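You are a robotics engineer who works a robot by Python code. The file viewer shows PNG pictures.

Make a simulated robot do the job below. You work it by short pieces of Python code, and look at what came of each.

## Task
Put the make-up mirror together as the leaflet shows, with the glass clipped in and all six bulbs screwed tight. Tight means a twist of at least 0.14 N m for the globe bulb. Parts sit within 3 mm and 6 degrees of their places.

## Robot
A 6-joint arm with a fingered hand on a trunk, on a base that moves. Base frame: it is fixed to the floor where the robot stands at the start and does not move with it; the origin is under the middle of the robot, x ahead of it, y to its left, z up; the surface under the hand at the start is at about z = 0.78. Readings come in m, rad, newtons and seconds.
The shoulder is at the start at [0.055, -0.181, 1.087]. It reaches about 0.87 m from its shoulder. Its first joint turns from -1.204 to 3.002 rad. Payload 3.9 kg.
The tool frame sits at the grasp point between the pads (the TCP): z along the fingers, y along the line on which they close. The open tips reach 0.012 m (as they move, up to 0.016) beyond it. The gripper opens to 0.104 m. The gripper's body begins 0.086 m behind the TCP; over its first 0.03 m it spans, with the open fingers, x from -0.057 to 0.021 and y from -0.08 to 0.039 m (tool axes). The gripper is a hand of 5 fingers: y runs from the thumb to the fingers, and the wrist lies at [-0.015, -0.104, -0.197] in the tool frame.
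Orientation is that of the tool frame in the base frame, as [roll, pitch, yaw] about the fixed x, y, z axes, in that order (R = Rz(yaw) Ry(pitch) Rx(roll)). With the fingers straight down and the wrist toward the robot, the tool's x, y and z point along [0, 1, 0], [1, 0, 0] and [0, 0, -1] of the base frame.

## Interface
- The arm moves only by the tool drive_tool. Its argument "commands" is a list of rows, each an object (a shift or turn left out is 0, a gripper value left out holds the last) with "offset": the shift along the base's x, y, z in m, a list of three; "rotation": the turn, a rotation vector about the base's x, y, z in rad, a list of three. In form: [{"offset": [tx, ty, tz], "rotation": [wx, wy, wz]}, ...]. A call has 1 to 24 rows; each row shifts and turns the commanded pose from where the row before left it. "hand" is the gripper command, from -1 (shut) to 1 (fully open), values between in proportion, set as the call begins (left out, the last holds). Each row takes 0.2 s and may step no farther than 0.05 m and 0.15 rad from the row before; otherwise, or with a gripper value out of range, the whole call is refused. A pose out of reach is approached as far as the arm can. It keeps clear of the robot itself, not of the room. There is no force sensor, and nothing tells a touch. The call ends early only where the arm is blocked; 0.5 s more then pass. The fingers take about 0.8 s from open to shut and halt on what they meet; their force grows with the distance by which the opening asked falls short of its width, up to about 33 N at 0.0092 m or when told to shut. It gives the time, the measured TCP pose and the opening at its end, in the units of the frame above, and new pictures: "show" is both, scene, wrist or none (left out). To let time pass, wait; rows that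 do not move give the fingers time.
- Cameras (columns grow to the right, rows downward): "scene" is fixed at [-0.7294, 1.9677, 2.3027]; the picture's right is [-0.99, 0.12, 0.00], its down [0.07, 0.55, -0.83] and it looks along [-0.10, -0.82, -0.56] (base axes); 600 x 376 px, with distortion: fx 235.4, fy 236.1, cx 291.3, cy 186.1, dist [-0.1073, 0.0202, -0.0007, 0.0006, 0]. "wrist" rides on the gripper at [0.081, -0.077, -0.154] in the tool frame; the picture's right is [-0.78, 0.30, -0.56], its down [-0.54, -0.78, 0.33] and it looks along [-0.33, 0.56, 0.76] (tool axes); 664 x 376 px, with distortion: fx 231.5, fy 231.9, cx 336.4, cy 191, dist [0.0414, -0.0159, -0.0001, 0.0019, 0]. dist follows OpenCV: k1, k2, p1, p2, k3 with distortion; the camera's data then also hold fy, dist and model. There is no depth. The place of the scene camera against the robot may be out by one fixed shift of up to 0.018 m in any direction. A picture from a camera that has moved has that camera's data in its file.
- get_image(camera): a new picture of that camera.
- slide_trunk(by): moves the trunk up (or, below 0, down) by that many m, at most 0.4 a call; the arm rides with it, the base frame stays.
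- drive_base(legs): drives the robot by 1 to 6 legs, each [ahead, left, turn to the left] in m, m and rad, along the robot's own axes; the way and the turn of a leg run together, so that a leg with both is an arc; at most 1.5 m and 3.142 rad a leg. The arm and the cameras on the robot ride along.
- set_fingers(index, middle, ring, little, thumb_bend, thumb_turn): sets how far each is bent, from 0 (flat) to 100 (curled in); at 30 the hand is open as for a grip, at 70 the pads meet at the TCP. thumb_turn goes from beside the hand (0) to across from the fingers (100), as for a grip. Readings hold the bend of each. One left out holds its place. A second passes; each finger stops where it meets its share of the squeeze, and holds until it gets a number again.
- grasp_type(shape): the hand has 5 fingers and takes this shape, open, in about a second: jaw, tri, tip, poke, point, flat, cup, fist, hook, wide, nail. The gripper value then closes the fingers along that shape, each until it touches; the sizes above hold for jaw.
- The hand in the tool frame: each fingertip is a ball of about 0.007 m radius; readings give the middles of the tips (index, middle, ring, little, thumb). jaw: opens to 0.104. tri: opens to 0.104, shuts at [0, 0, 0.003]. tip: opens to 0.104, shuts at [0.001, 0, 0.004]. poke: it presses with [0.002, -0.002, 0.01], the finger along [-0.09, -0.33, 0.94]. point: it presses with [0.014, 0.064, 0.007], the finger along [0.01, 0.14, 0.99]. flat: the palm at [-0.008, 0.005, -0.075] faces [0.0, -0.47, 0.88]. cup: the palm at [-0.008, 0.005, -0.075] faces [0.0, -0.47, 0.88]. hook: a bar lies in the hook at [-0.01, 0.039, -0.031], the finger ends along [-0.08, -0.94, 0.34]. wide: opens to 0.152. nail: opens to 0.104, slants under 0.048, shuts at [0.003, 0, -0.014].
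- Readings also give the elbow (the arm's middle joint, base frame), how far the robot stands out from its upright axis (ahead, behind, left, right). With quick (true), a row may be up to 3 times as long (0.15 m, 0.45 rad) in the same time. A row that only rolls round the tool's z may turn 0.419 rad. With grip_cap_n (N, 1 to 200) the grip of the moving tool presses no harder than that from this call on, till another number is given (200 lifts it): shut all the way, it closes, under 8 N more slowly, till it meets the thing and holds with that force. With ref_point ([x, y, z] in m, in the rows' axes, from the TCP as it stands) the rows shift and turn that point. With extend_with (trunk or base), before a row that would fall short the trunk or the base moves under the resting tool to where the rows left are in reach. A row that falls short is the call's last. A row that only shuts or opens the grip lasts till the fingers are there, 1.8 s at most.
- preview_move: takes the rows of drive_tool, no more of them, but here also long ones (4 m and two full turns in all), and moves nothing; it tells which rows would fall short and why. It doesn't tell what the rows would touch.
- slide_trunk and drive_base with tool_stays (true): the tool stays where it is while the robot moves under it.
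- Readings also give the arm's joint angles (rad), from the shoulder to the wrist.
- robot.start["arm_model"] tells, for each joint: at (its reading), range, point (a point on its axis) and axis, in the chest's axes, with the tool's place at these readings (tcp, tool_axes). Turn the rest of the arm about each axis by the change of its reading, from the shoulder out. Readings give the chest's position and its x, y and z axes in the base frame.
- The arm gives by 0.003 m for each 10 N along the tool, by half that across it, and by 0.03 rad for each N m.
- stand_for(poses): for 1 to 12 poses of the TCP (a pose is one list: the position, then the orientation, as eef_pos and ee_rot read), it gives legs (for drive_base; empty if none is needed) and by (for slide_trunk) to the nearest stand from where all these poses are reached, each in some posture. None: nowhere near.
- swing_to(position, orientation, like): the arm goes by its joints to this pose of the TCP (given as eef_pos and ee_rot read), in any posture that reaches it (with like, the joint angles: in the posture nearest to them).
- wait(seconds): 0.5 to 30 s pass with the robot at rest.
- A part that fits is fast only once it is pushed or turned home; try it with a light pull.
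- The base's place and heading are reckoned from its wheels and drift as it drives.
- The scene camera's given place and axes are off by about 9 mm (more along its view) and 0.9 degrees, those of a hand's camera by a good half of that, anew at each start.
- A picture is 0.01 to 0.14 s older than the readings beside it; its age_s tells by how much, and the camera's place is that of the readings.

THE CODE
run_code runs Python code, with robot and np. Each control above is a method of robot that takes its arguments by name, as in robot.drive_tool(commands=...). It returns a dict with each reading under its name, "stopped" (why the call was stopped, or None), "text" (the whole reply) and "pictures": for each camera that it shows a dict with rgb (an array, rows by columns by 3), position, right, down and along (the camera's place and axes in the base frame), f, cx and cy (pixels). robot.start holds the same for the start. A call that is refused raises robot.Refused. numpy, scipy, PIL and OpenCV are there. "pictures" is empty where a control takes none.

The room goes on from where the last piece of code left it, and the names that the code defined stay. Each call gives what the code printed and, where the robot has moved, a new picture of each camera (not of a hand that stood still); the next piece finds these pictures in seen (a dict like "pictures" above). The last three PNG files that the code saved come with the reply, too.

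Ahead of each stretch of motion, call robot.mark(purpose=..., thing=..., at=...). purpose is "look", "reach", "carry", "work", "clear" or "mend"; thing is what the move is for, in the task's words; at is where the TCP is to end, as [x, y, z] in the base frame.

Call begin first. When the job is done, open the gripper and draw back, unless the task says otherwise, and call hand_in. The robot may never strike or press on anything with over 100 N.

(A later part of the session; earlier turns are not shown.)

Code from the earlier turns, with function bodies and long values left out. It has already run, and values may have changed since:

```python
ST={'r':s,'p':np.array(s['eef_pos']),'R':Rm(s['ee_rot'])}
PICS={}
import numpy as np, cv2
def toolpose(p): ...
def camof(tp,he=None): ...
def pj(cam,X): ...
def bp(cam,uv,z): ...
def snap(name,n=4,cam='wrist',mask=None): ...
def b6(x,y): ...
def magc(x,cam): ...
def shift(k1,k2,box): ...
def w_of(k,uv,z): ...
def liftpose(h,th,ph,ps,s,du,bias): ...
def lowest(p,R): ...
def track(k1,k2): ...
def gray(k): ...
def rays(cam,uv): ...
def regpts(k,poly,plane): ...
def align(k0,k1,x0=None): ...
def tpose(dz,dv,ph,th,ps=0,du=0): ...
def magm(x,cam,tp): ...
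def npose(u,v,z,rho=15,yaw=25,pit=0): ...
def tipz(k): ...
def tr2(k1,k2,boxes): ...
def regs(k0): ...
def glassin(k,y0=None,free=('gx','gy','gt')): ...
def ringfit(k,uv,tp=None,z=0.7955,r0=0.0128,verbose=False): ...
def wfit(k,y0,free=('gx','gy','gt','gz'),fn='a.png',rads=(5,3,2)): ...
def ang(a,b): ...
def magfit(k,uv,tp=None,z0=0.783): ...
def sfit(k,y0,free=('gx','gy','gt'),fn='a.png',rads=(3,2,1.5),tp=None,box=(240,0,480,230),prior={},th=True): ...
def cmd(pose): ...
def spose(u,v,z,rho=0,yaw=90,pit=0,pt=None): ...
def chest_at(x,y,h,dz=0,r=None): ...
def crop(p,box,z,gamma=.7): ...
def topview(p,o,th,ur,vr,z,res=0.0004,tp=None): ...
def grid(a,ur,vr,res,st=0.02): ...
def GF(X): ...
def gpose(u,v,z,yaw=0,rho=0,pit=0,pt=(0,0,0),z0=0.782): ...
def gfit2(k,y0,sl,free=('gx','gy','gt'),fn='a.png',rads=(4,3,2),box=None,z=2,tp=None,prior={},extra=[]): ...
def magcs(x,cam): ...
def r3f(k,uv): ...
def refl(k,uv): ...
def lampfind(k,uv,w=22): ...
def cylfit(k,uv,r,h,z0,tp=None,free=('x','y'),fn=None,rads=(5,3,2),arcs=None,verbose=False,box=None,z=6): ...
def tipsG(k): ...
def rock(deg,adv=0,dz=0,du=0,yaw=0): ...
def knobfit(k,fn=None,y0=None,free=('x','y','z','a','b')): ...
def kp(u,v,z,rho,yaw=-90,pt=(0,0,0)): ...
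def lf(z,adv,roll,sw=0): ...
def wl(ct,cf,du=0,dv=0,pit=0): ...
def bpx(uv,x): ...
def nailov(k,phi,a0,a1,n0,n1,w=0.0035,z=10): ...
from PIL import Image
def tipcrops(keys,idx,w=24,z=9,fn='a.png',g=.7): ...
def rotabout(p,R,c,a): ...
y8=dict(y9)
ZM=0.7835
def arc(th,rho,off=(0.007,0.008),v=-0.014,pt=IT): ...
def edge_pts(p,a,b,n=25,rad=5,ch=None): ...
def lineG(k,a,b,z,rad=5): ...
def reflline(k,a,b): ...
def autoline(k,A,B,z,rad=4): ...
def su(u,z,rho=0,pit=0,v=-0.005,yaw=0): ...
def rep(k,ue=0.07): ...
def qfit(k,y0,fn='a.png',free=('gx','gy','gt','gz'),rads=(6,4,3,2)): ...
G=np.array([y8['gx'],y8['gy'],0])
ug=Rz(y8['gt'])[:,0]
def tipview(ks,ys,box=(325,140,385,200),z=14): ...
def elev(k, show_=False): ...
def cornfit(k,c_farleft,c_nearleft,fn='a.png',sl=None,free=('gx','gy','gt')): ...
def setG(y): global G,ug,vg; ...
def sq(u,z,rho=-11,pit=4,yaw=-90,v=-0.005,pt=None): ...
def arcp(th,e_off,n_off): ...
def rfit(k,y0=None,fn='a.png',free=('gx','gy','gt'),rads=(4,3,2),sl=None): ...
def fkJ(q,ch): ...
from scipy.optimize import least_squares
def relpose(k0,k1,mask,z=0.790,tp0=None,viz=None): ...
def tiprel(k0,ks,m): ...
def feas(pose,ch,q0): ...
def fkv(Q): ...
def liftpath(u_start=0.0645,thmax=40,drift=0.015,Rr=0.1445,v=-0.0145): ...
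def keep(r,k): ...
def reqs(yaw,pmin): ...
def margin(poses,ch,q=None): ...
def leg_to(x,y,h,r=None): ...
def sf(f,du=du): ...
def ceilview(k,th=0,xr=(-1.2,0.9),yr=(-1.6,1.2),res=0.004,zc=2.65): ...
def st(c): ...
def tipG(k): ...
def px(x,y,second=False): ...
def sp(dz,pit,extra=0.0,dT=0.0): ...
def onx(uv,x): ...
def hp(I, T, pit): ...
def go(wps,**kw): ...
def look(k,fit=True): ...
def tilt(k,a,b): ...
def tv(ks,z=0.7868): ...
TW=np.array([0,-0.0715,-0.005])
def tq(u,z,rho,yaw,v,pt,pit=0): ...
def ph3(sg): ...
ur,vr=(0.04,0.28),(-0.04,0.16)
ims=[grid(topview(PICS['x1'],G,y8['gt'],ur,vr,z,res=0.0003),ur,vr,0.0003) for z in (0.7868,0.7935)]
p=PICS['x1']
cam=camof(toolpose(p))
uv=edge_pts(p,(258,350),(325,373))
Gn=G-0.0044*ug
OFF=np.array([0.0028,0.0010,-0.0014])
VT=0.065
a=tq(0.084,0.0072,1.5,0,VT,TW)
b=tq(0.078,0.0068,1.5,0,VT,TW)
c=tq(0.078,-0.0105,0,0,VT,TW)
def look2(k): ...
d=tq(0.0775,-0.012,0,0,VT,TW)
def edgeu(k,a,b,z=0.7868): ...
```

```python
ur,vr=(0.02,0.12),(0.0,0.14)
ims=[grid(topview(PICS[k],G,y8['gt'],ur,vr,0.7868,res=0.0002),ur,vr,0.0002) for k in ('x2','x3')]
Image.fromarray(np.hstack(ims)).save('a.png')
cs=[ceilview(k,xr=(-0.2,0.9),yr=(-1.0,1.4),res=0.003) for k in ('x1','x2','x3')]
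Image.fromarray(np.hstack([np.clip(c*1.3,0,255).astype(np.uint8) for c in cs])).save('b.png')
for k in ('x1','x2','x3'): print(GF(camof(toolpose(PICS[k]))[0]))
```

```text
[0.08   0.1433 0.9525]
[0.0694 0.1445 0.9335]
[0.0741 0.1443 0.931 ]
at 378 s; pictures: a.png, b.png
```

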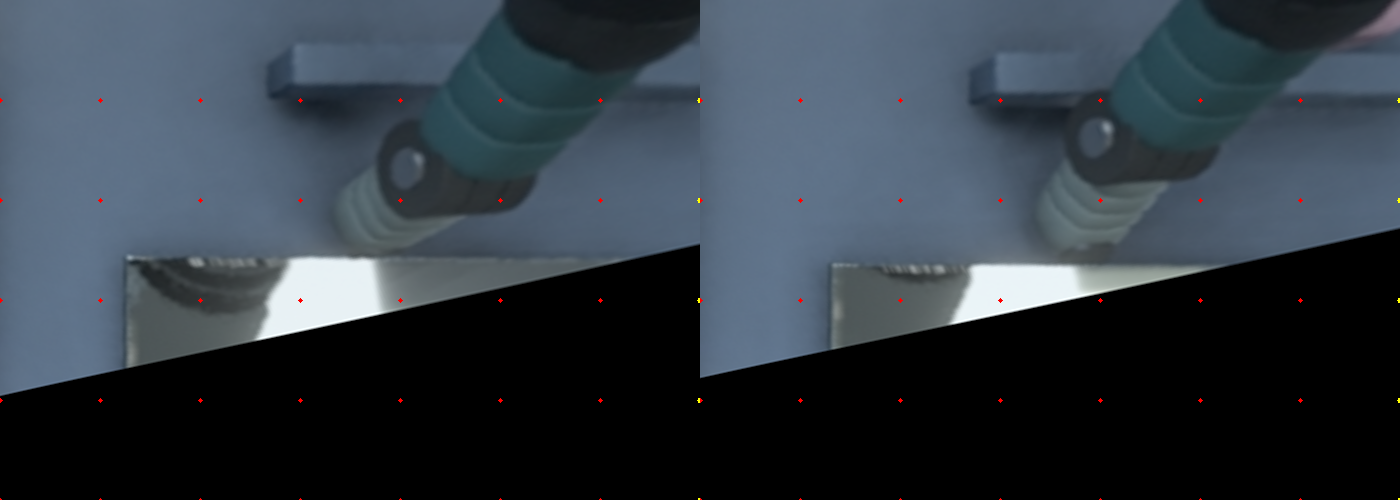

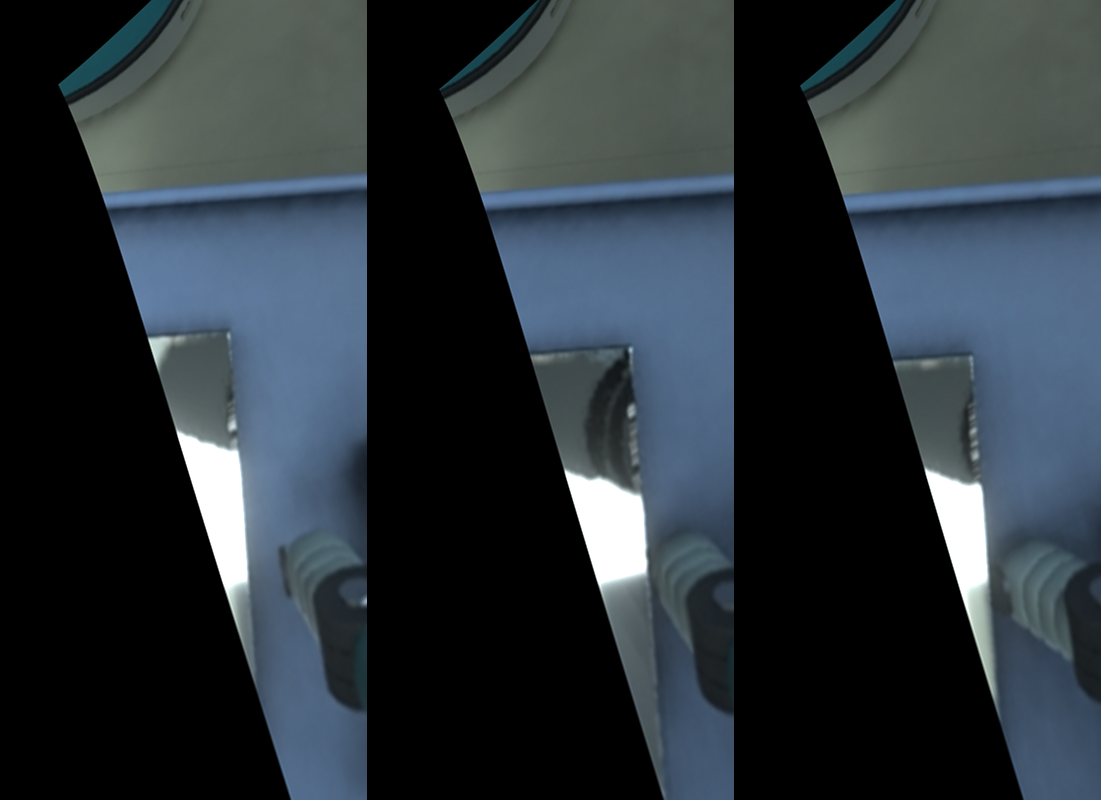

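```python
TH2=np.array([0,-0.0772,-0.009]); FG2=np.array([-0.002,0.0765,-0.0085])
def cmdG(pt,P=None):
    p,R=(ST['p'],ST['R']) if P is None else P[:2]; return GF(p+OFF+R@pt)-[0,0,ZM]
print(cmdG(TH2),cmdG(FG2))
def tw(uT,zT,zF,pt=TH2,pf=FG2):
    f=lambda x:[cmdG(pf,tq(uT,zT,x[0],0,VT,pt))[2]-zF]
    rho=least_squares(f,[0.]).x[0]; P=tq(uT,zT,rho,0,VT,pt); print('rho',round(rho,1),'F',cmdG(pf,P)); return P
e=tw(0.0705,0.011,-0.009)
robot.mark(purpose='mend',thing='glass',at=[float(x) for x in e[0]])
r=go([e+(0.004,0.03)])
look2('x4p')
Image.fromarray(np.vstack([crop(PICS[k],(190,250,430,376),5) for k in ('x3','x4p')])).save('a.png')
```

```text
[ 0.0718  0.065  -0.008 ] [ 0.2255  0.063  -0.0085]
rho -7.3 F [ 0.2229  0.063  -0.009 ]
t 379.8 pos [0.6524, 0.6917, 0.7865] rot [-3.065, 0.008, 1.645] gap 0.1408 q [0.365, 0.269, 0.0, 1.223, 0.513, -1.087, -0.524] stopped None
  err mm [ 4.8 -1.6  9.3] rad [-0.004 -0.051 -0.006]
x4p 5 tcp [0.654  0.6932 0.7864] err mm [ 6.383  -0.1265  9.2159] rot err [-0.0004 -0.0488 -0.0059]
gap 0.1408 ft [[6.3, 76.6, -8.7], [-10.9, 82.2, -11.1], [-27.7, 76.9, -10.7], [0.7, -76.7, -9.2]] tips [[226.5, 69.4, 5.5], [73.7, 64.8, 18.1]]
at 380 s; pictures: scene, wrist, a.png
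```

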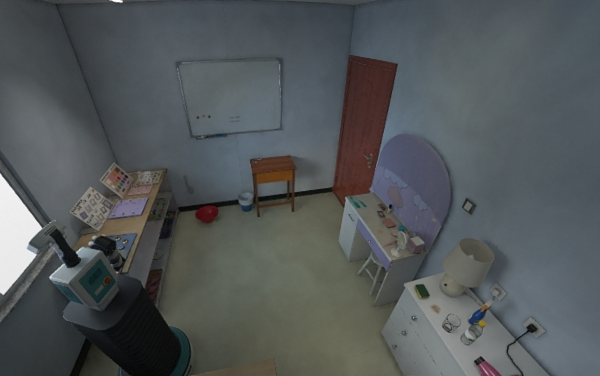

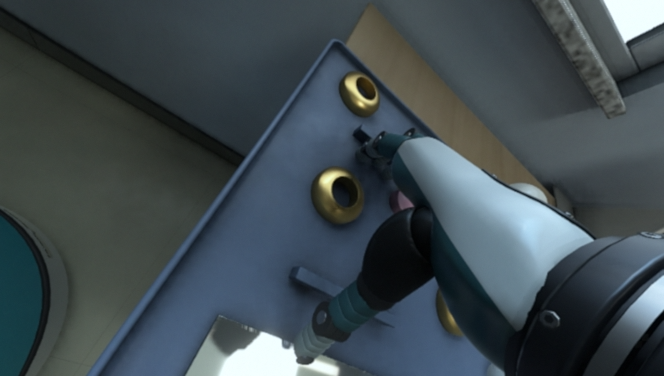

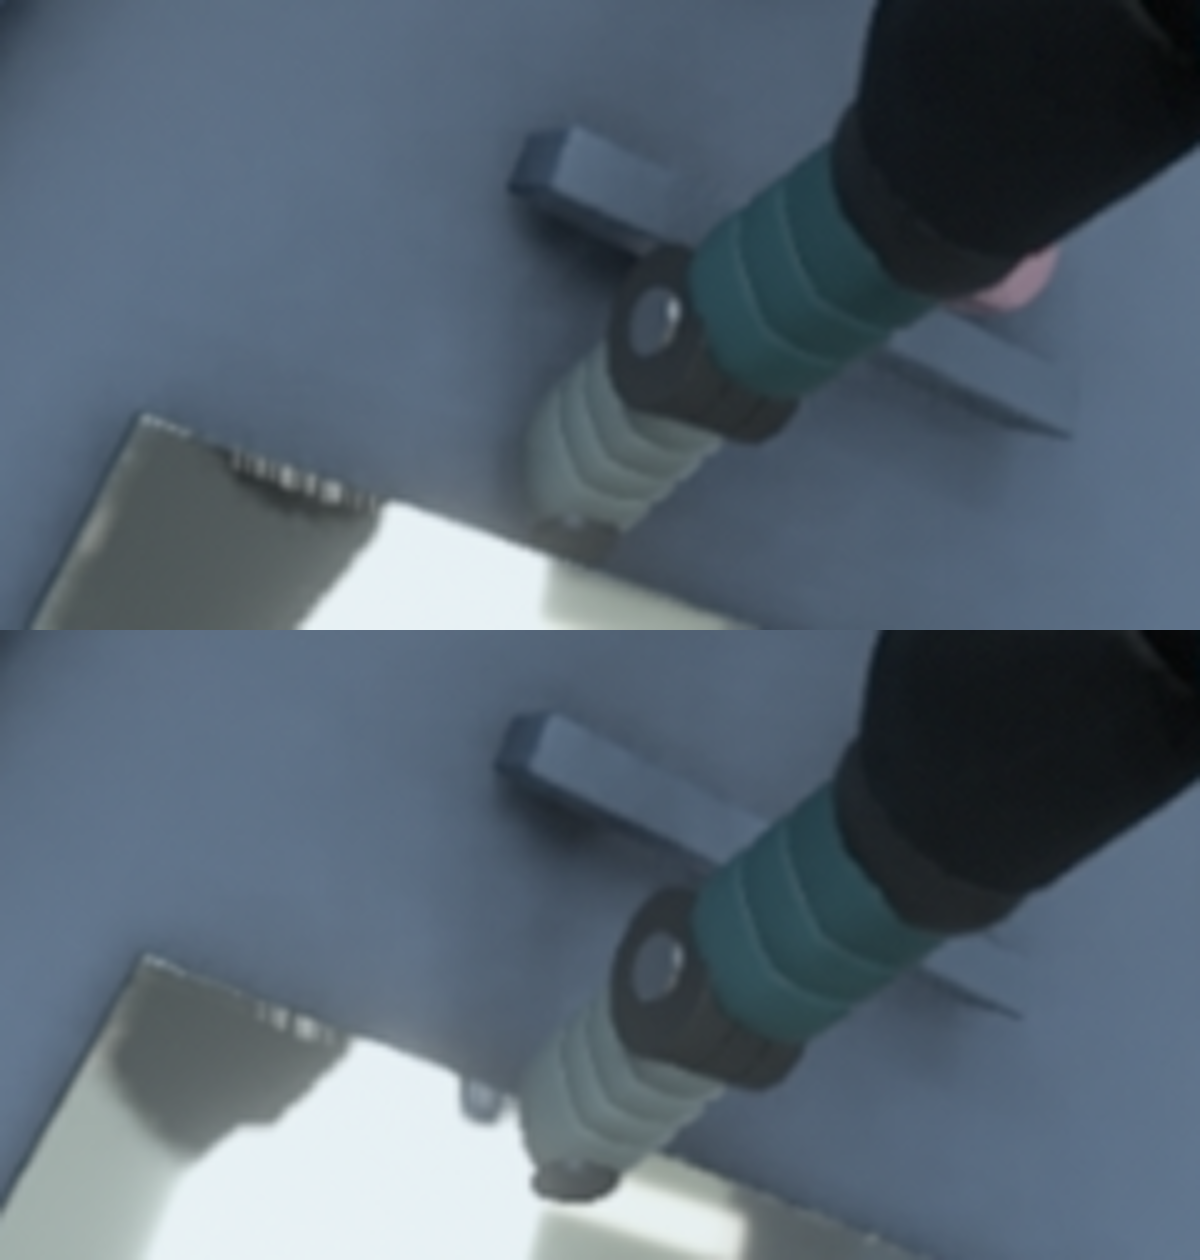

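```python
for k,p in PICS.items():
    r=p.get('r',{})
    if r.get('shape') not in('wide','jaw','tip',None) and 'fingertips' in r and np.linalg.norm(np.array(p['position'])-np.array(r['eef_pos']))<0.3:
        ft=(np.array(r['fingertips'])[[0,1,4]]*1000).round(1)
        t,R=toolpose(p); rho=np.degrees(np.arcsin(R[2,1]))
        print(k,r['shape'],r['time'],r['finger_gap'],[int(r['bend'][i]) for i in (0,4)],ft.tolist(),'zI',round(((t+R@np.array(r['fingertips'][0]))[2]-ZM)*1000,1),'rho',round(rho,1))
```

```text
, [0.8, -27.4, -15.0]] zI 36.5 rho -14.9
n3 fingers 103.9 0.0405 [63, 43] [[1.9, 27.7, -13.0], [-11.0, 18.2, -15.8], [1.1, -28.1, -14.8]] zI 54.5 rho -14.8
n4 fingers 105.2 0.0392 [65, 43] [[1.3, 27.0, -13.5], [-9.6, 71.4, -5.1], [1.1, -28.1, -14.8]] zI 55.2 rho -14.8
n5 fingers 106.5 0.0392 [65, 44] [[1.3, 27.0, -13.5], [-11.1, 97.8, -12.9], [1.1, -28.1, -14.8]] zI 55.2 rho -14.8
n6 nail 108.6 0.0382 [65, 44] [[1.3, 27.0, -13.5], [-9.0, -3.1, -46.3], [2.4, -28.1, -15.0]] zI 13.4 rho -15.1
n70 nail 109.2 0.0382 [65, 44] [[1.3, 27.0, -13.5], [-9.0, -3.1, -46.3], [2.4, -28.1, -15.0]] zI 9.4 rho -15.1
n71 nail 109.9 0.0382 [65, 44] [[1.3, 27.0, -13.5], [-9.0, -3.1, -46.3], [2.4, -28.1, -15.0]] zI 8.0 rho -15.1
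n72 nail 110.4 0.0382 [65, 44] [[1.3, 27.0, -13.5], [-9.0, -3.1, -46.3], [2.4, -28.1, -15.0]] zI 6.7 rho -15.0
n8 nail 111.0 0.0418 [62, 44] [[1.4, 29.7, -13.0], [-9.0, -3.1, -46.3], [2.4, -28.1, -15.0]] zI 6.8 rho -14.8
n9 nail 111.7 0.0406 [65, 43] [[2.0, 27.1, -13.7], [-9.0, -3.1, -46.3], [2.4, -28.1, -15.0]] zI 6.7 rho -15.0
n10 nail 112.6 0.0366 [68, 44] [[1.9, 24.6, -14.2], [-9.0, -3.1, -46.3], [1.9, -27.3, -14.7]] zI 12.6 rho -15.1
n11 nail 113.7 0.0386 [67, 44] [[1.8, 26.9, -14.8], [-9.0, -3.1, -46.3], [1.9, -27.3, -14.7]] zI 7.0 rho -14.5
n12 nail 114.6 0.0363 [70, 44] [[2.3, 24.2, -15.6], [-9.0, -3.1, -46.3], [1.9, -27.3, -14.7]] zI 6.9 rho -14.5
f1 fingers 132.3 0.1391 [22, 33] [[7.2, 70.3, -3.5], [-9.1, -4.2, -8.2], [99.7, -42.1, -53.5]] zI 42.3 rho 0.4
f2 fingers 134.3 0.1392 [22, 34] [[7.2, 70.3, -3.5], [-10.4, 2.9, 0.0], [98.5, -42.1, -54.3]] zI 11.7 rho -5.3
f3 fingers 135.2 0.1391 [22, 34] [[6.4, 70.3, -1.5], [-10.4, 2.9, 0.0], [98.5, -42.1, -54.3]] zI 5.0 rho -5.1
f4 fingers 136.1 0.139 [21, 34] [[8.2, 71.4, -3.4], [-10.4, 2.5, 0.0], [98.5, -42.1, -54.3]] zI 3.9 rho -5.1
f5 fingers 138.1 0.1398 [19, 34] [[9.0, 73.4, -3.5], [-10.0, -0.3, -0.9], [98.5, -42.1, -54.3]] zI 1.1 rho -5.5
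f6 fingers 139.0 0.1381 [19, 34] [[11.6, 72.1, -4.4], [-9.6, 0.8, -3.4], [98.5, -42.1, -54.3]] zI 12.3 rho 2.2
f7 fingers 139.0 0.1381 [19, 34] [[11.6, 72.1, -4.4], [-9.6, 0.8, -3.4], [98.5, -42.1, -54.3]] zI 12.3 rho 2.2
f8 fingers 140.1 0.1422 [15, 34] [[8.4, 77.6, -7.1], [-9.6, 0.8, -3.4], [98.5, -42.1, -54.3]] zI 14.3 rho 2.2
n0 fingers 140.1 0.1422 [15, 34] [[8.4, 77.6, -7.1], [-9.6, 0.8, -3.4], [98.5, -42.1, -54.3]] zI 14.3 rho 2.2
h1 fingers 145.1 0.1384 [22, 34] [[7.0, 69.9, -2.5], [-11.2, 3.4, 1.0], [98.5, -42.1, -54.3]] zI 14.8 rho -2.2
h2 fingers 146.8 0.1385 [22, 34] [[7.0, 69.9, -2.5], [-9.8, 0.8, -1.7], [98.5, -42.1, -54.3]] zI 4.8 rho -2.0
h3 fingers 147.6 0.1381 [22, 34] [[7.0, 67.5, -1.9], [-11.5, 2.3, -0.6], [98.5, -42.1, -54.3]] zI 3.8 rho -3.6
h4 fingers 148.3 0.1398 [19, 34] [[7.9, 72.9, -4.6], [-9.5, 0.8, -1.0], [98.5, -42.1, -54.3]] zI 4.9 rho -4.0
h5 fingers 149.6 0.1428 [19, 34] [[2.7, 74.2, -4.6], [-10.8, 2.0, -0.9], [98.5, -42.1, -54.3]] zI 5.3 rho -4.2
h6 fingers 150.5 0.1374 [15, 34] [[16.9, 77.1, -7.2], [-9.7, 3.5, -0.7], [98.5, -42.1, -54.3]] zI 5.8 rho -5.9
h7 fingers 151.9 0.1423 [14, 34] [[9.7, 79.4, -8.2], [-12.2, 3.3, -0.5], [98.5, -42.1, -54.3]] zI 13.3 rho -0.9
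k1 tri 156.3 0.0627 [46, 46] [[8.6, 38.5, 4.0], [-8.5, 38.7, 3.4], [0.4, -38.8, 3.6]] zI 61.2 rho -0.0
k2 tri 159.2 0.0627 [46, 46] [[8.6, 38.5, 4.0], [-8.5, 38.7, 3.4], [0.4, -38.8, 3.6]] zI 23.9 rho -1.8
k3 tri 159.9 0.0627 [46, 46] [[8.6, 38.5, 4.0], [-8.5, 38.7, 3.4], [0.4, -38.8, 3.6]] zI 9.2 rho -2.8
k4 tri 161.4 0.0406 [54, 54] [[9.4, 28.3, 4.5], [-8.5, 27.2, 3.1], [0.5, -27.7, 3.2]] zI 11.0 rho -2.9
k5 tri 162.4 0.0388 [55, 55] [[9.3, 26.8, 4.2], [-8.7, 26.0, 3.0], [1.2, -27.7, 2.7]] zI 12.2 rho -3.2
k6 tri 164.0 0.0539 [50, 50] [[7.9, 34.1, 4.5], [-9.2, 32.8, 2.5], [-0.2, -35.0, 3.2]] zI 6.6 rho -3.4
k7 tri 165.5 0.0424 [54, 54] [[9.2, 28.5, 4.2], [-8.1, 26.4, 4.6], [-0.1, -30.2, 3.3]] zI 6.6 rho -3.8
k8 tri 166.4 0.0421 [52, 54] [[9.1, 29.7, 3.5], [-8.1, 28.4, 3.3], [0.5, -28.0, 2.9]] zI 7.4 rho -3.9
k9 tri 167.4 0.0403 [54, 55] [[8.9, 28.3, 2.1], [-8.6, 25.5, 3.0], [0.1, -26.8, 3.3]] zI 8.5 rho -11.1
k10 tri 168.7 0.057 [47, 49] [[8.0, 35.4, 5.2], [-7.7, 36.5, 4.1], [-0.7, -36.1, 2.9]] zI 6.8 rho -2.7
k11 tri 171.2 0.0356 [56, 55] [[9.6, 25.8, 4.4], [-11.0, 25.2, 4.8], [1.1, -29.7, 3.5]] zI 6.9 rho -3.6
k12 tri 172.4 0.0321 [58, 58] [[9.1, 23.3, 3.0], [-8.4, 22.8, 2.1], [-0.9, -23.3, 1.5]] zI 9.6 rho -12.0
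k13 tri 175.9 0.036 [56, 55] [[8.0, 24.5, 3.9], [-8.7, 22.5, 2.8], [-0.2, -30.3, 3.3]] zI 14.2 rho -1.2
k14 tri 178.1 0.058 [47, 48] [[9.3, 35.8, 4.1], [-8.5, 35.0, 3.9], [1.1, -37.5, 3.4]] zI 56.5 rho -1.1
k15 tri 180.5 0.0445 [52, 51] [[9.2, 29.5, 3.9], [-9.7, 28.3, 3.8], [-0.1, -31.1, 2.9]] zI 58.2 rho -1.2
k16 tri 185.1 0.0402 [55, 54] [[9.0, 27.2, 4.4], [-8.9, 26.8, 4.0], [0.5, -27.5, 2.4]] zI 35.3 rho -7.0
k17 tri 186.0 0.0401 [55, 54] [[9.0, 27.2, 4.4], [-8.9, 26.8, 4.0], [0.5, -27.5, 2.4]] zI 8.2 rho -3.9
k18 tri 187.7 0.0135 [64, 62] [[9.2, 13.9, 4.0], [-10.4, 11.9, 4.8], [-0.8, -17.2, 2.8]] zI 9.7 rho -3.9
k19 fingers 189.7 0.0184 [65, 62] [[9.0, 13.8, 4.1], [-8.4, 11.6, 3.7], [-0.9, -18.5, 3.0]] zI 23.6 rho -3.9
k20 fingers 193.3 0.0184 [65, 62] [[9.0, 13.8, 4.1], [-8.4, 11.6, 3.7], [-0.9, -18.5, 3.0]] zI 32.1 rho -3.8
k21 fingers 195.4 0.0184 [65, 62] [[9.0, 13.8, 4.1], [-8.4, 11.6, 3.7], [-0.9, -18.5, 3.0]] zI 32.1 rho -4.1
k22 fingers 197.2 0.0184 [65, 62] [[9.0, 13.8, 4.1], [-8.4, 11.6, 3.7], [-0.9, -18.5, 3.0]] zI 8.3 rho -4.0
k23 fingers 199.0 0.0149 [67, 63] [[9.0, 12.4, 3.6], [-7.8, 9.4, 2.6], [-1.1, -15.9, 1.6]] zI 7.3 rho -6.0
k24 fingers 199.9 0.0149 [66, 63] [[9.3, 13.4, 3.8], [-7.3, 9.4, 3.7], [-1.9, -14.9, 1.6]] zI 9.1 rho -6.1
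k25 fingers 201.2 0.015 [65, 63] [[9.3, 13.4, 3.8], [-7.6, 10.9, 4.7], [-1.7, -13.9, 2.7]] zI 7.6 rho -6.1
k26 fingers 202.2 0.015 [66, 63] [[9.3, 13.4, 3.8], [-7.8, 10.1, 4.1], [-1.3, -15.2, 1.9]] zI 13.8 rho -13.1
k27 fingers 205.2 0.015 [66, 63] [[9.3, 13.4, 3.8], [-7.8, 10.1, 4.1], [-1.3, -15.2, 1.9]] zI 15.7 rho -13.2
k28 fingers 206.4 0.0151 [66, 63] [[9.3, 13.4, 3.8], [-7.8, 10.1, 4.1], [-1.3, -15.2, 1.9]] zI 13.4 rho 2.4
k29 fingers 207.3 0.04 [56, 55] [[7.0, 25.4, 3.9], [-10.3, 24.2, 2.6], [-4.2, -28.1, 2.6]] zI 13.7 rho 2.3
k30 fingers 211.3 0.0184 [63, 69] [[7.7, 16.0, 3.7], [-12.9, 13.7, 1.9], [-1.4, -15.9, 5.6]] zI 18.7 rho -5.8
k31 fingers 213.3 0.04 [56, 55] [[6.4, 24.2, 3.8], [-11.3, 26.1, 3.9], [-5.1, -29.1, 3.6]] zI 12.0 rho -1.3
p2 fingers 238.7 0.063 [63, 34] [[3.5, 28.7, -13.0], [-10.7, 7.0, -23.5], [15.4, -47.9, 2.6]] zI 48.9 rho 3.0
p3 fingers 243.5 0.1081 [65, 34] [[1.2, 27.9, -12.8], [-10.6, 105.8, -18.6], [99.0, -38.0, -51.9]] zI 48.6 rho 3.0
p4 fingers 245.7 0.1026 [65, 8] [[1.2, 27.9, -12.8], [-10.5, 106.1, -19.4], [57.3, -77.3, -22.2]] zI 48.6 rho 3.0
p5 fingers 247.6 0.1075 [65, 5] [[1.2, 27.9, -12.8], [-10.5, 106.1, -19.4], [71.3, -72.4, -30.3]] zI 12.0 rho 2.1
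p6 fingers 248.2 0.107 [65, 5] [[2.2, 27.2, -13.9], [-10.5, 106.1, -19.4], [71.3, -72.4, -30.3]] zI 6.7 rho 2.5
p7 fingers 249.1 0.1099 [61, 5] [[1.6, 29.8, -14.1], [-10.5, 106.1, -19.4], [71.3, -72.4, -30.3]] zI 7.8 rho 2.6
p8 fingers 249.8 0.1122 [59, 5] [[0.7, 34.2, -15.2], [-10.5, 106.1, -19.4], [71.3, -72.4, -30.3]] zI 7.6 rho 3.4
p9 fingers 251.4 0.1106 [61, 5] [[0.8, 30.7, -12.7], [-10.5, 106.1, -19.4], [71.3, -72.4, -30.3]] zI 15.2 rho 2.1
q1 fingers 254.7 0.1175 [47, 5] [[6.0, 38.3, 3.2], [-10.5, 106.1, -19.4], [71.3, -72.4, -30.3]] zI 18.1 rho -0.0
q2 fingers 255.8 0.129 [36, 5] [[6.1, 50.8, 3.5], [-10.5, 106.1, -19.4], [71.3, -72.4, -30.3]] zI 17.8 rho -0.0
q3 fingers 257.4 0.1309 [34, 5] [[6.2, 54.0, 2.5], [-10.5, 106.1, -19.4], [71.7, -72.1, -30.4]] zI 4.6 rho 2.5
q4 fingers 259.6 0.1375 [30, 5] [[5.6, 62.3, 1.3], [-10.5, 106.1, -19.4], [71.7, -72.1, -30.4]] zI 2.5 rho 7.3
q5 fingers 260.7 0.1424 [25, 4] [[5.4, 68.0, -2.7], [-10.5, 106.1, -19.4], [71.7, -72.1, -30.4]] zI 4.5 rho 2.3
q6 fingers 264.3 0.1391 [28, 4] [[5.4, 63.4, -0.8], [-10.5, 106.1, -19.4], [71.7, -72.1, -30.4]] zI 21.0 rho -14.0
at 380 s; pictures: none, as the robot has not moved
```

```python
cam=camof((np.zeros(3),np.eye(3))); print(pj(cam,np.array([[0.0013,0.027,-0.0135]])))
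ims=[]
for k in ('n3','n6','n72','n9','n12','p2','p5','p6','p7','p8','p9','n11'):
    a=crop(PICS[k],(327,168,375,216),8,gamma=0.6).copy(); cv2.putText(a,k,(5,25),0,0.9,(255,255,0),2)
    q=pj(cam,np.array(PICS[k]['r']['fingertips'])[[0]])[0]; cv2.circle(a,(int((q[0]-327+.5)*8),int((q[1]-168+.5)*8)),3,(255,0,0),-1)
    ims.append(a)
Image.fromarray(np.vstack([np.hstack(ims[i:i+4]) for i in (0,4,8)])).save('a.png')
```

```text
[[355.132  195.9402]]
at 380 s; pictures: a.png
```

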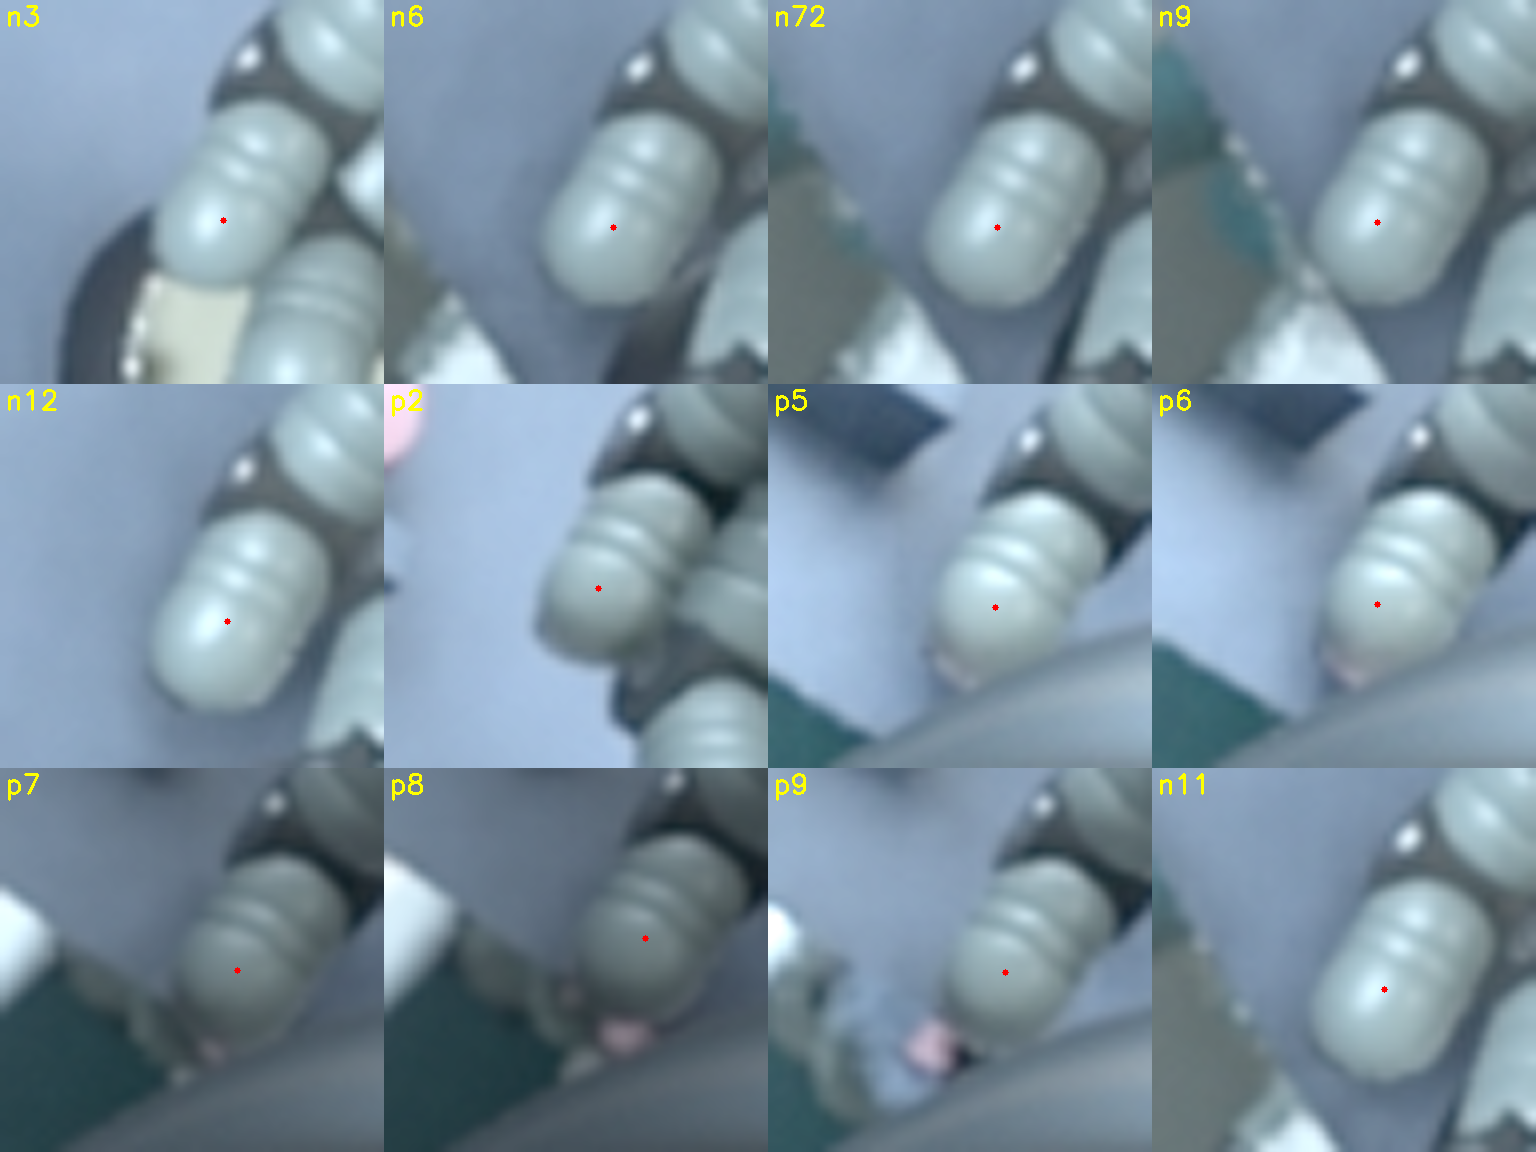

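```python
print(edgeu('x2',(228,325),(270,341)),edgeu('x3',(228,336),(262,349)),edgeu('x3',(272,352),(330,372)),edgeu('x4p',(262,331),(280,338)),edgeu('x4p',(328,356),(360,370)))
ur,vr=(0.04,0.28),(-0.04,0.16)
ims=[grid(topview(PICS[k],G,y8['gt'],ur,vr,0.7868,res=0.0003),ur,vr,0.0003) for k in ('x3','x4p')]
Image.fromarray(np.hstack(ims)).save('a.png')
```

```text
[[ 68.1 109.7 786.8]
 [ 66.8  84.6 786.8]] [[ 66.8 108.3 786.8]
 [ 65.6  88.8 786.8]] [[ 67.2  82.9 786.8]
 [ 66.7  43.3 786.8]] [[ 68.8  86.4 786.8]
 [ 68.8  73.9 786.8]] [[ 68.5  37.  786.8]
 [ 68.6   8.1 786.8]]
at 380 s; pictures: a.png
```

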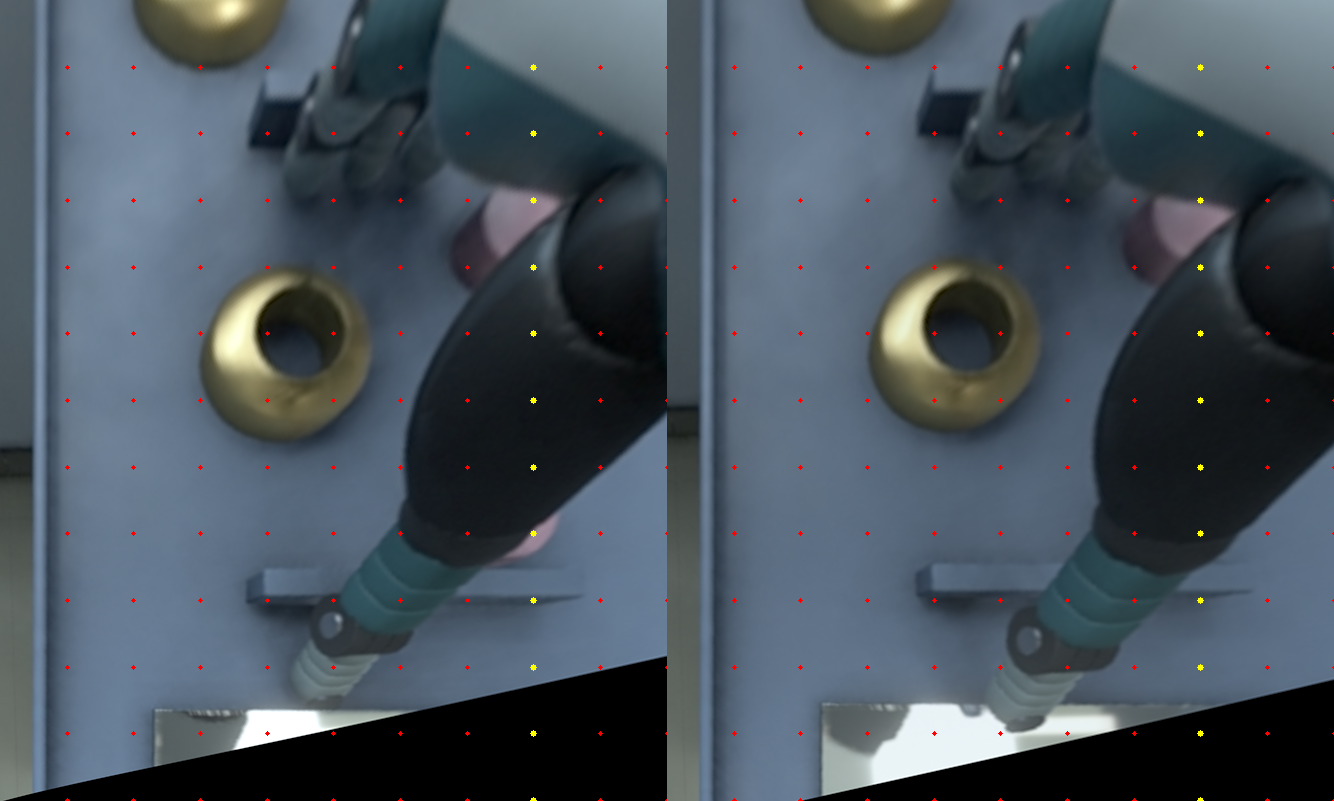

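```python
Gn=G-0.0015*ug; setG(dict(gx=Gn[0],gy=Gn[1],gt=y8['gt']))
T3=np.array([0,-0.0675,-0.0025]); F3=np.array([-0.002,0.067,-0.001])
up=tw(0.074,0.018,0.011)
a0=tw(0.084,0.0155,0.017,T3,F3); a=tw(0.0835,0.007,0.0105,T3,F3); b=tw(0.0775,0.0066,0.010,T3,F3); c=tw(0.0745,-0.003,-0.0115,T3,F3)
robot.mark(purpose='mend',thing='glass',at=[float(x) for x in c[0]])
r=go([up+(0.012,0.1)])
r=go([a0+(0.008,0.1),a+(0.008,0.1),b+(0.003,0.1),c+(0.005,0.03)],hand=0.579)
look2('y1'); print(edgeu('y1',(262,331),(285,339)))
```

```text
rho -2.4 F [0.2275 0.063  0.011 ]
rho 1.3 F [0.2185 0.063  0.017 ]
rho 2.1 F [0.218  0.063  0.0105]
rho 2.1 F [0.212 0.063 0.01 ]
rho -3.0 F [ 0.2087  0.063  -0.0115]
t 380.7 pos [0.6528, 0.6941, 0.7905] rot [-3.102, 0.0, 1.645] gap 0.1373 q [0.328, 0.284, 0.0, 1.285, 0.55, -1.077, -0.511] stopped None
  err mm [ 1.9  0.5 -0.1] rad [ 0.    -0.003 -0.006]
t 383.2 pos [0.6481, 0.6916, 0.7897] rot [3.14, 0.011, 1.647] gap 0.1236 q [0.3, 0.3, 0.0, 1.293, 0.588, -1.023, -0.532] stopped None
  err mm [ 6.2 -1.3 13.8] rad [-0.007 -0.054 -0.004]
y1 5 tcp [0.6479 0.6945 0.788 ] err mm [ 5.9011  1.6785 12.0939] rot err [-0.0018 -0.0519 -0.0063]
gap 0.1236 ft [[5.9, 67.3, -2.9], [-9.6, 68.2, -2.0], [-26.9, 67.0, -4.4], [-0.3, -66.6, -1.3]] tips [[212.3, 70.9, 7.3], [78.3, 65.6, 5.8]]
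[[ 63.6  89.8 786.8]
 [ 67.1  74.6 786.8]]
at 383 s; pictures: scene, wrist, a.png
```

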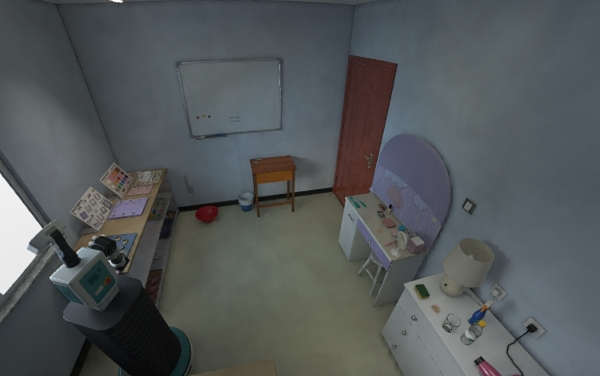

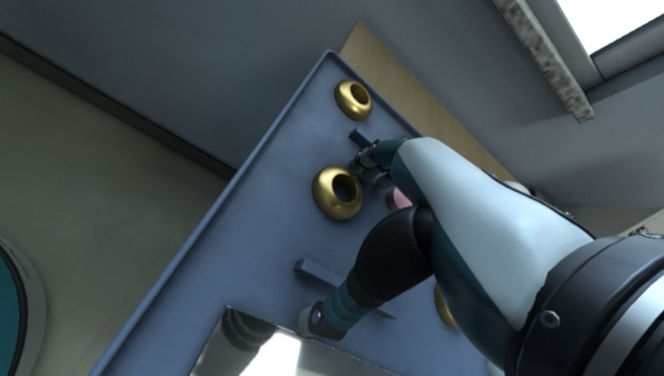

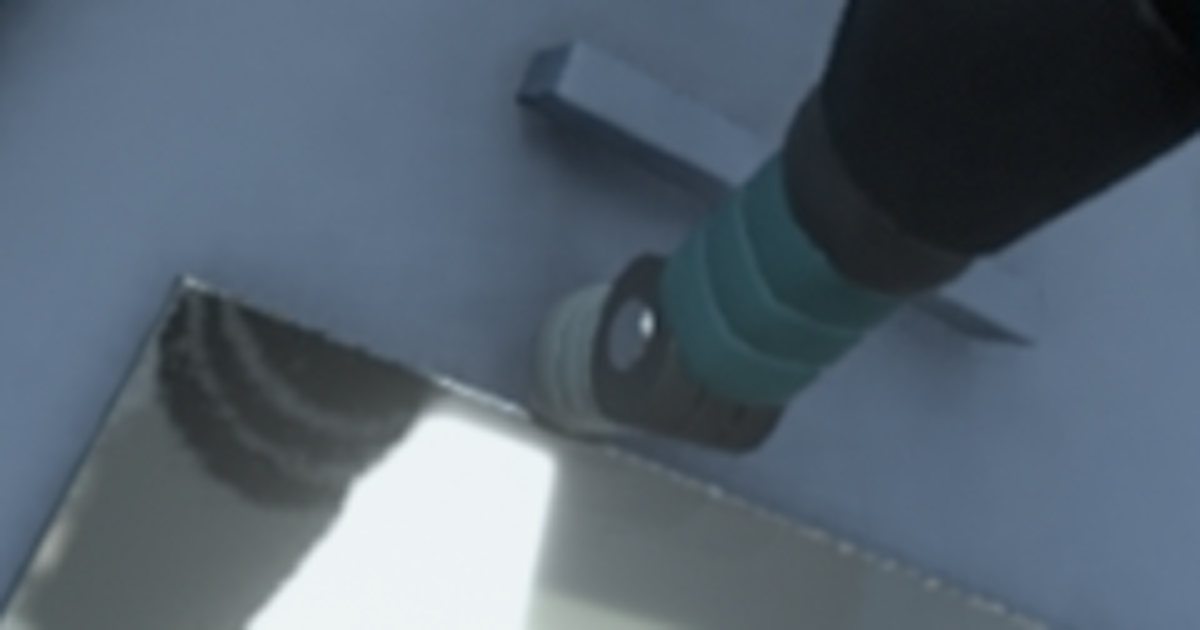

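```python
d=tw(0.0735,-0.0045,-0.0135,T3,F3)
r=go([d+(0.003,0.1)],hand=0.73)
look2('y2')
def st2(ks,box=(190,250,430,376)): Image.fromarray(np.vstack([crop(PICS[k],box,5) for k in ks])).save('a.png')
st2(('y1','y2'))
def tv2(ks,ur=(0.03,0.115),vr=(0.01,0.13)):
    Image.fromarray(np.hstack([grid(topview(PICS[k],G,y8['gt'],ur,vr,0.7868,res=0.0002),ur,vr,0.0002,0.01) for k in ks])).save('b.png')
tv2(('y1','y2'))
```

```text
rho -3.2 F [ 0.2077  0.063  -0.0135]
t 384.0 pos [0.649, 0.6913, 0.7859] rot [-3.132, 0.009, 1.648] gap 0.1336 q [0.312, 0.295, 0.0, 1.276, 0.579, -1.028, -0.536] stopped None
  err mm [ 8.1 -1.5 11.8] rad [-0.005 -0.047 -0.003]
y2 5 tcp [0.6494 0.6928 0.7857] err mm [ 8.4743  0.0778 11.6072] rot err [-0.003  -0.0442 -0.0058]
gap 0.1336 ft [[6.0, 73.7, -5.8], [-10.0, 73.0, -6.6], [-26.6, 73.3, -7.5], [-0.8, -68.1, -3.2]] tips [[220.1, 69.2, 7.1], [78.3, 63.3, 6.3]]
at 384 s; pictures: scene, wrist, a.png, b.png
```

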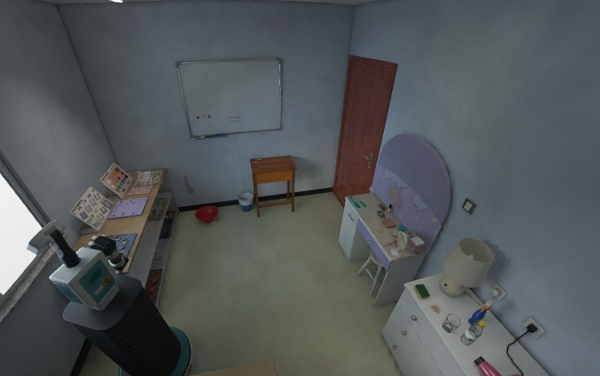

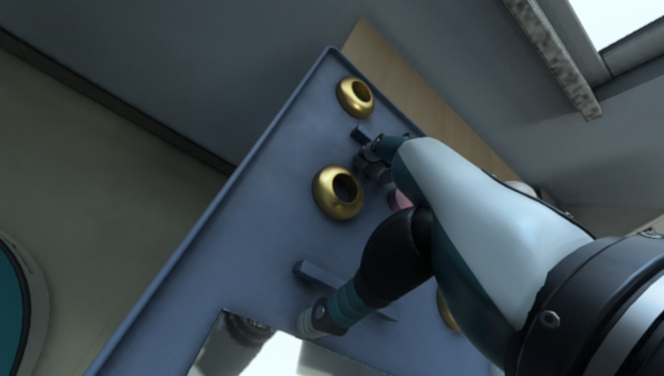

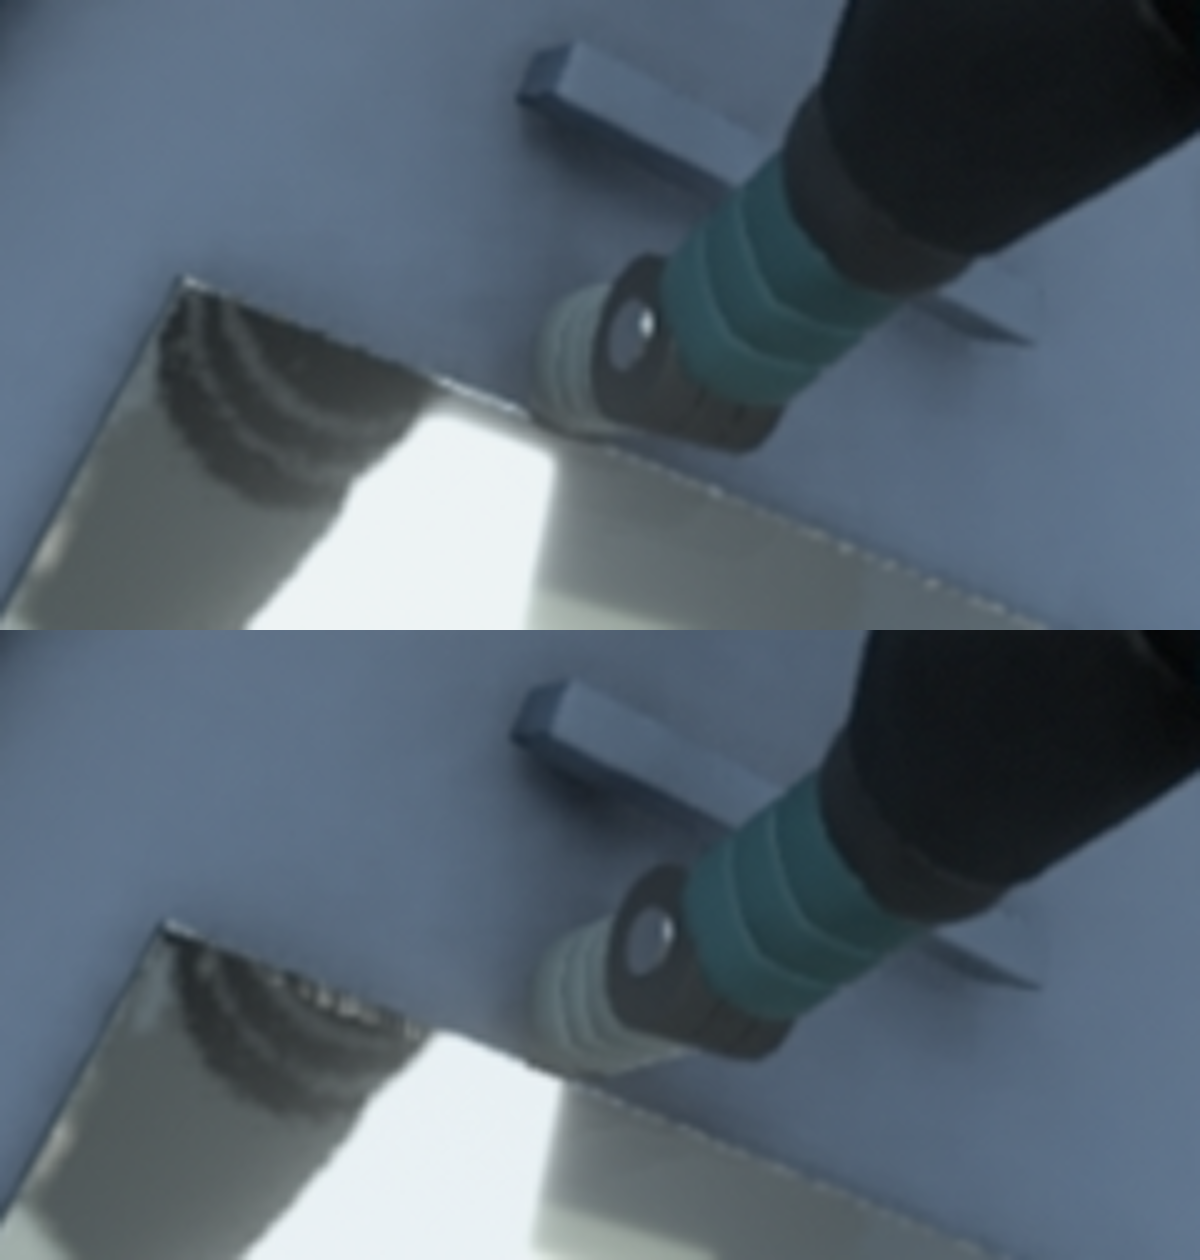

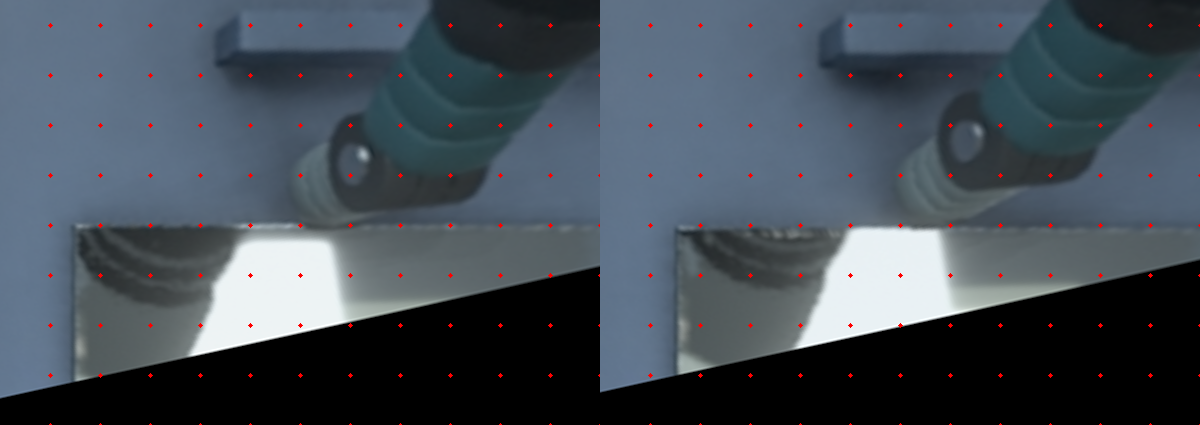

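```python
e=tw(0.072,-0.0165,-0.016,T3,F3)
r=go([e+(0.004,0.03)])
look2('y3'); st2(('y2','y3')); tv2(('y2','y3'))
def gauge(k,v=0.035,ur=(0.02,0.068)):
    p=PICS[k]; a=topview(p,G,y8['gt'],ur,(v-0.004,v+0.004),0.7868,res=0.0002).mean((1,2)); us=np.arange(ur[1],ur[0],-0.0002)
    ok=a>5; g=np.gradient(cv2.GaussianBlur(a[:,None],(1,15),3)[:,0]); g[~ok]=0; i=np.argmax(g[:max(ok.sum()-10,5)]); c=GF(camof(toolpose(p))[0])
    return round(us[i]*1000,1),round(np.degrees(np.arctan2(us[i]-c[0],c[2]-0.7868)),2)
for k in ('y1','y2','y3'): print(k,gauge(k,0.048))
```

```text
rho 0.9 F [ 0.2065  0.063  -0.016 ]
t 385.2 pos [0.6483, 0.6896, 0.7862] rot [-3.14, 0.012, 1.64] gap 0.1299 q [0.305, 0.3, 0.0, 1.278, 0.586, -1.014, -0.536] stopped None
  err mm [ 8.6 -3.1 19.3] rad [-0.013  0.016 -0.011]
y3 5 tcp [0.6486 0.6932 0.7859] err mm [ 8.8761  0.5244 19.0224] rot err [-0.0101  0.0172 -0.0119]
gap 0.1299 ft [[5.8, 67.8, -3.7], [-10.8, 72.2, -4.7], [-27.5, 73.0, -9.4], [0.0, -67.3, -3.8]] tips [[213.4, 69.1, 5.9], [78.3, 64.9, 6.4]]
y1 (np.float64(55.4), np.float64(-4.01))
y2 (np.float64(58.0), np.float64(-4.24))
y3 (np.float64(56.4), np.float64(-4.23))
at 385 s; pictures: scene, wrist, a.png, b.png
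```

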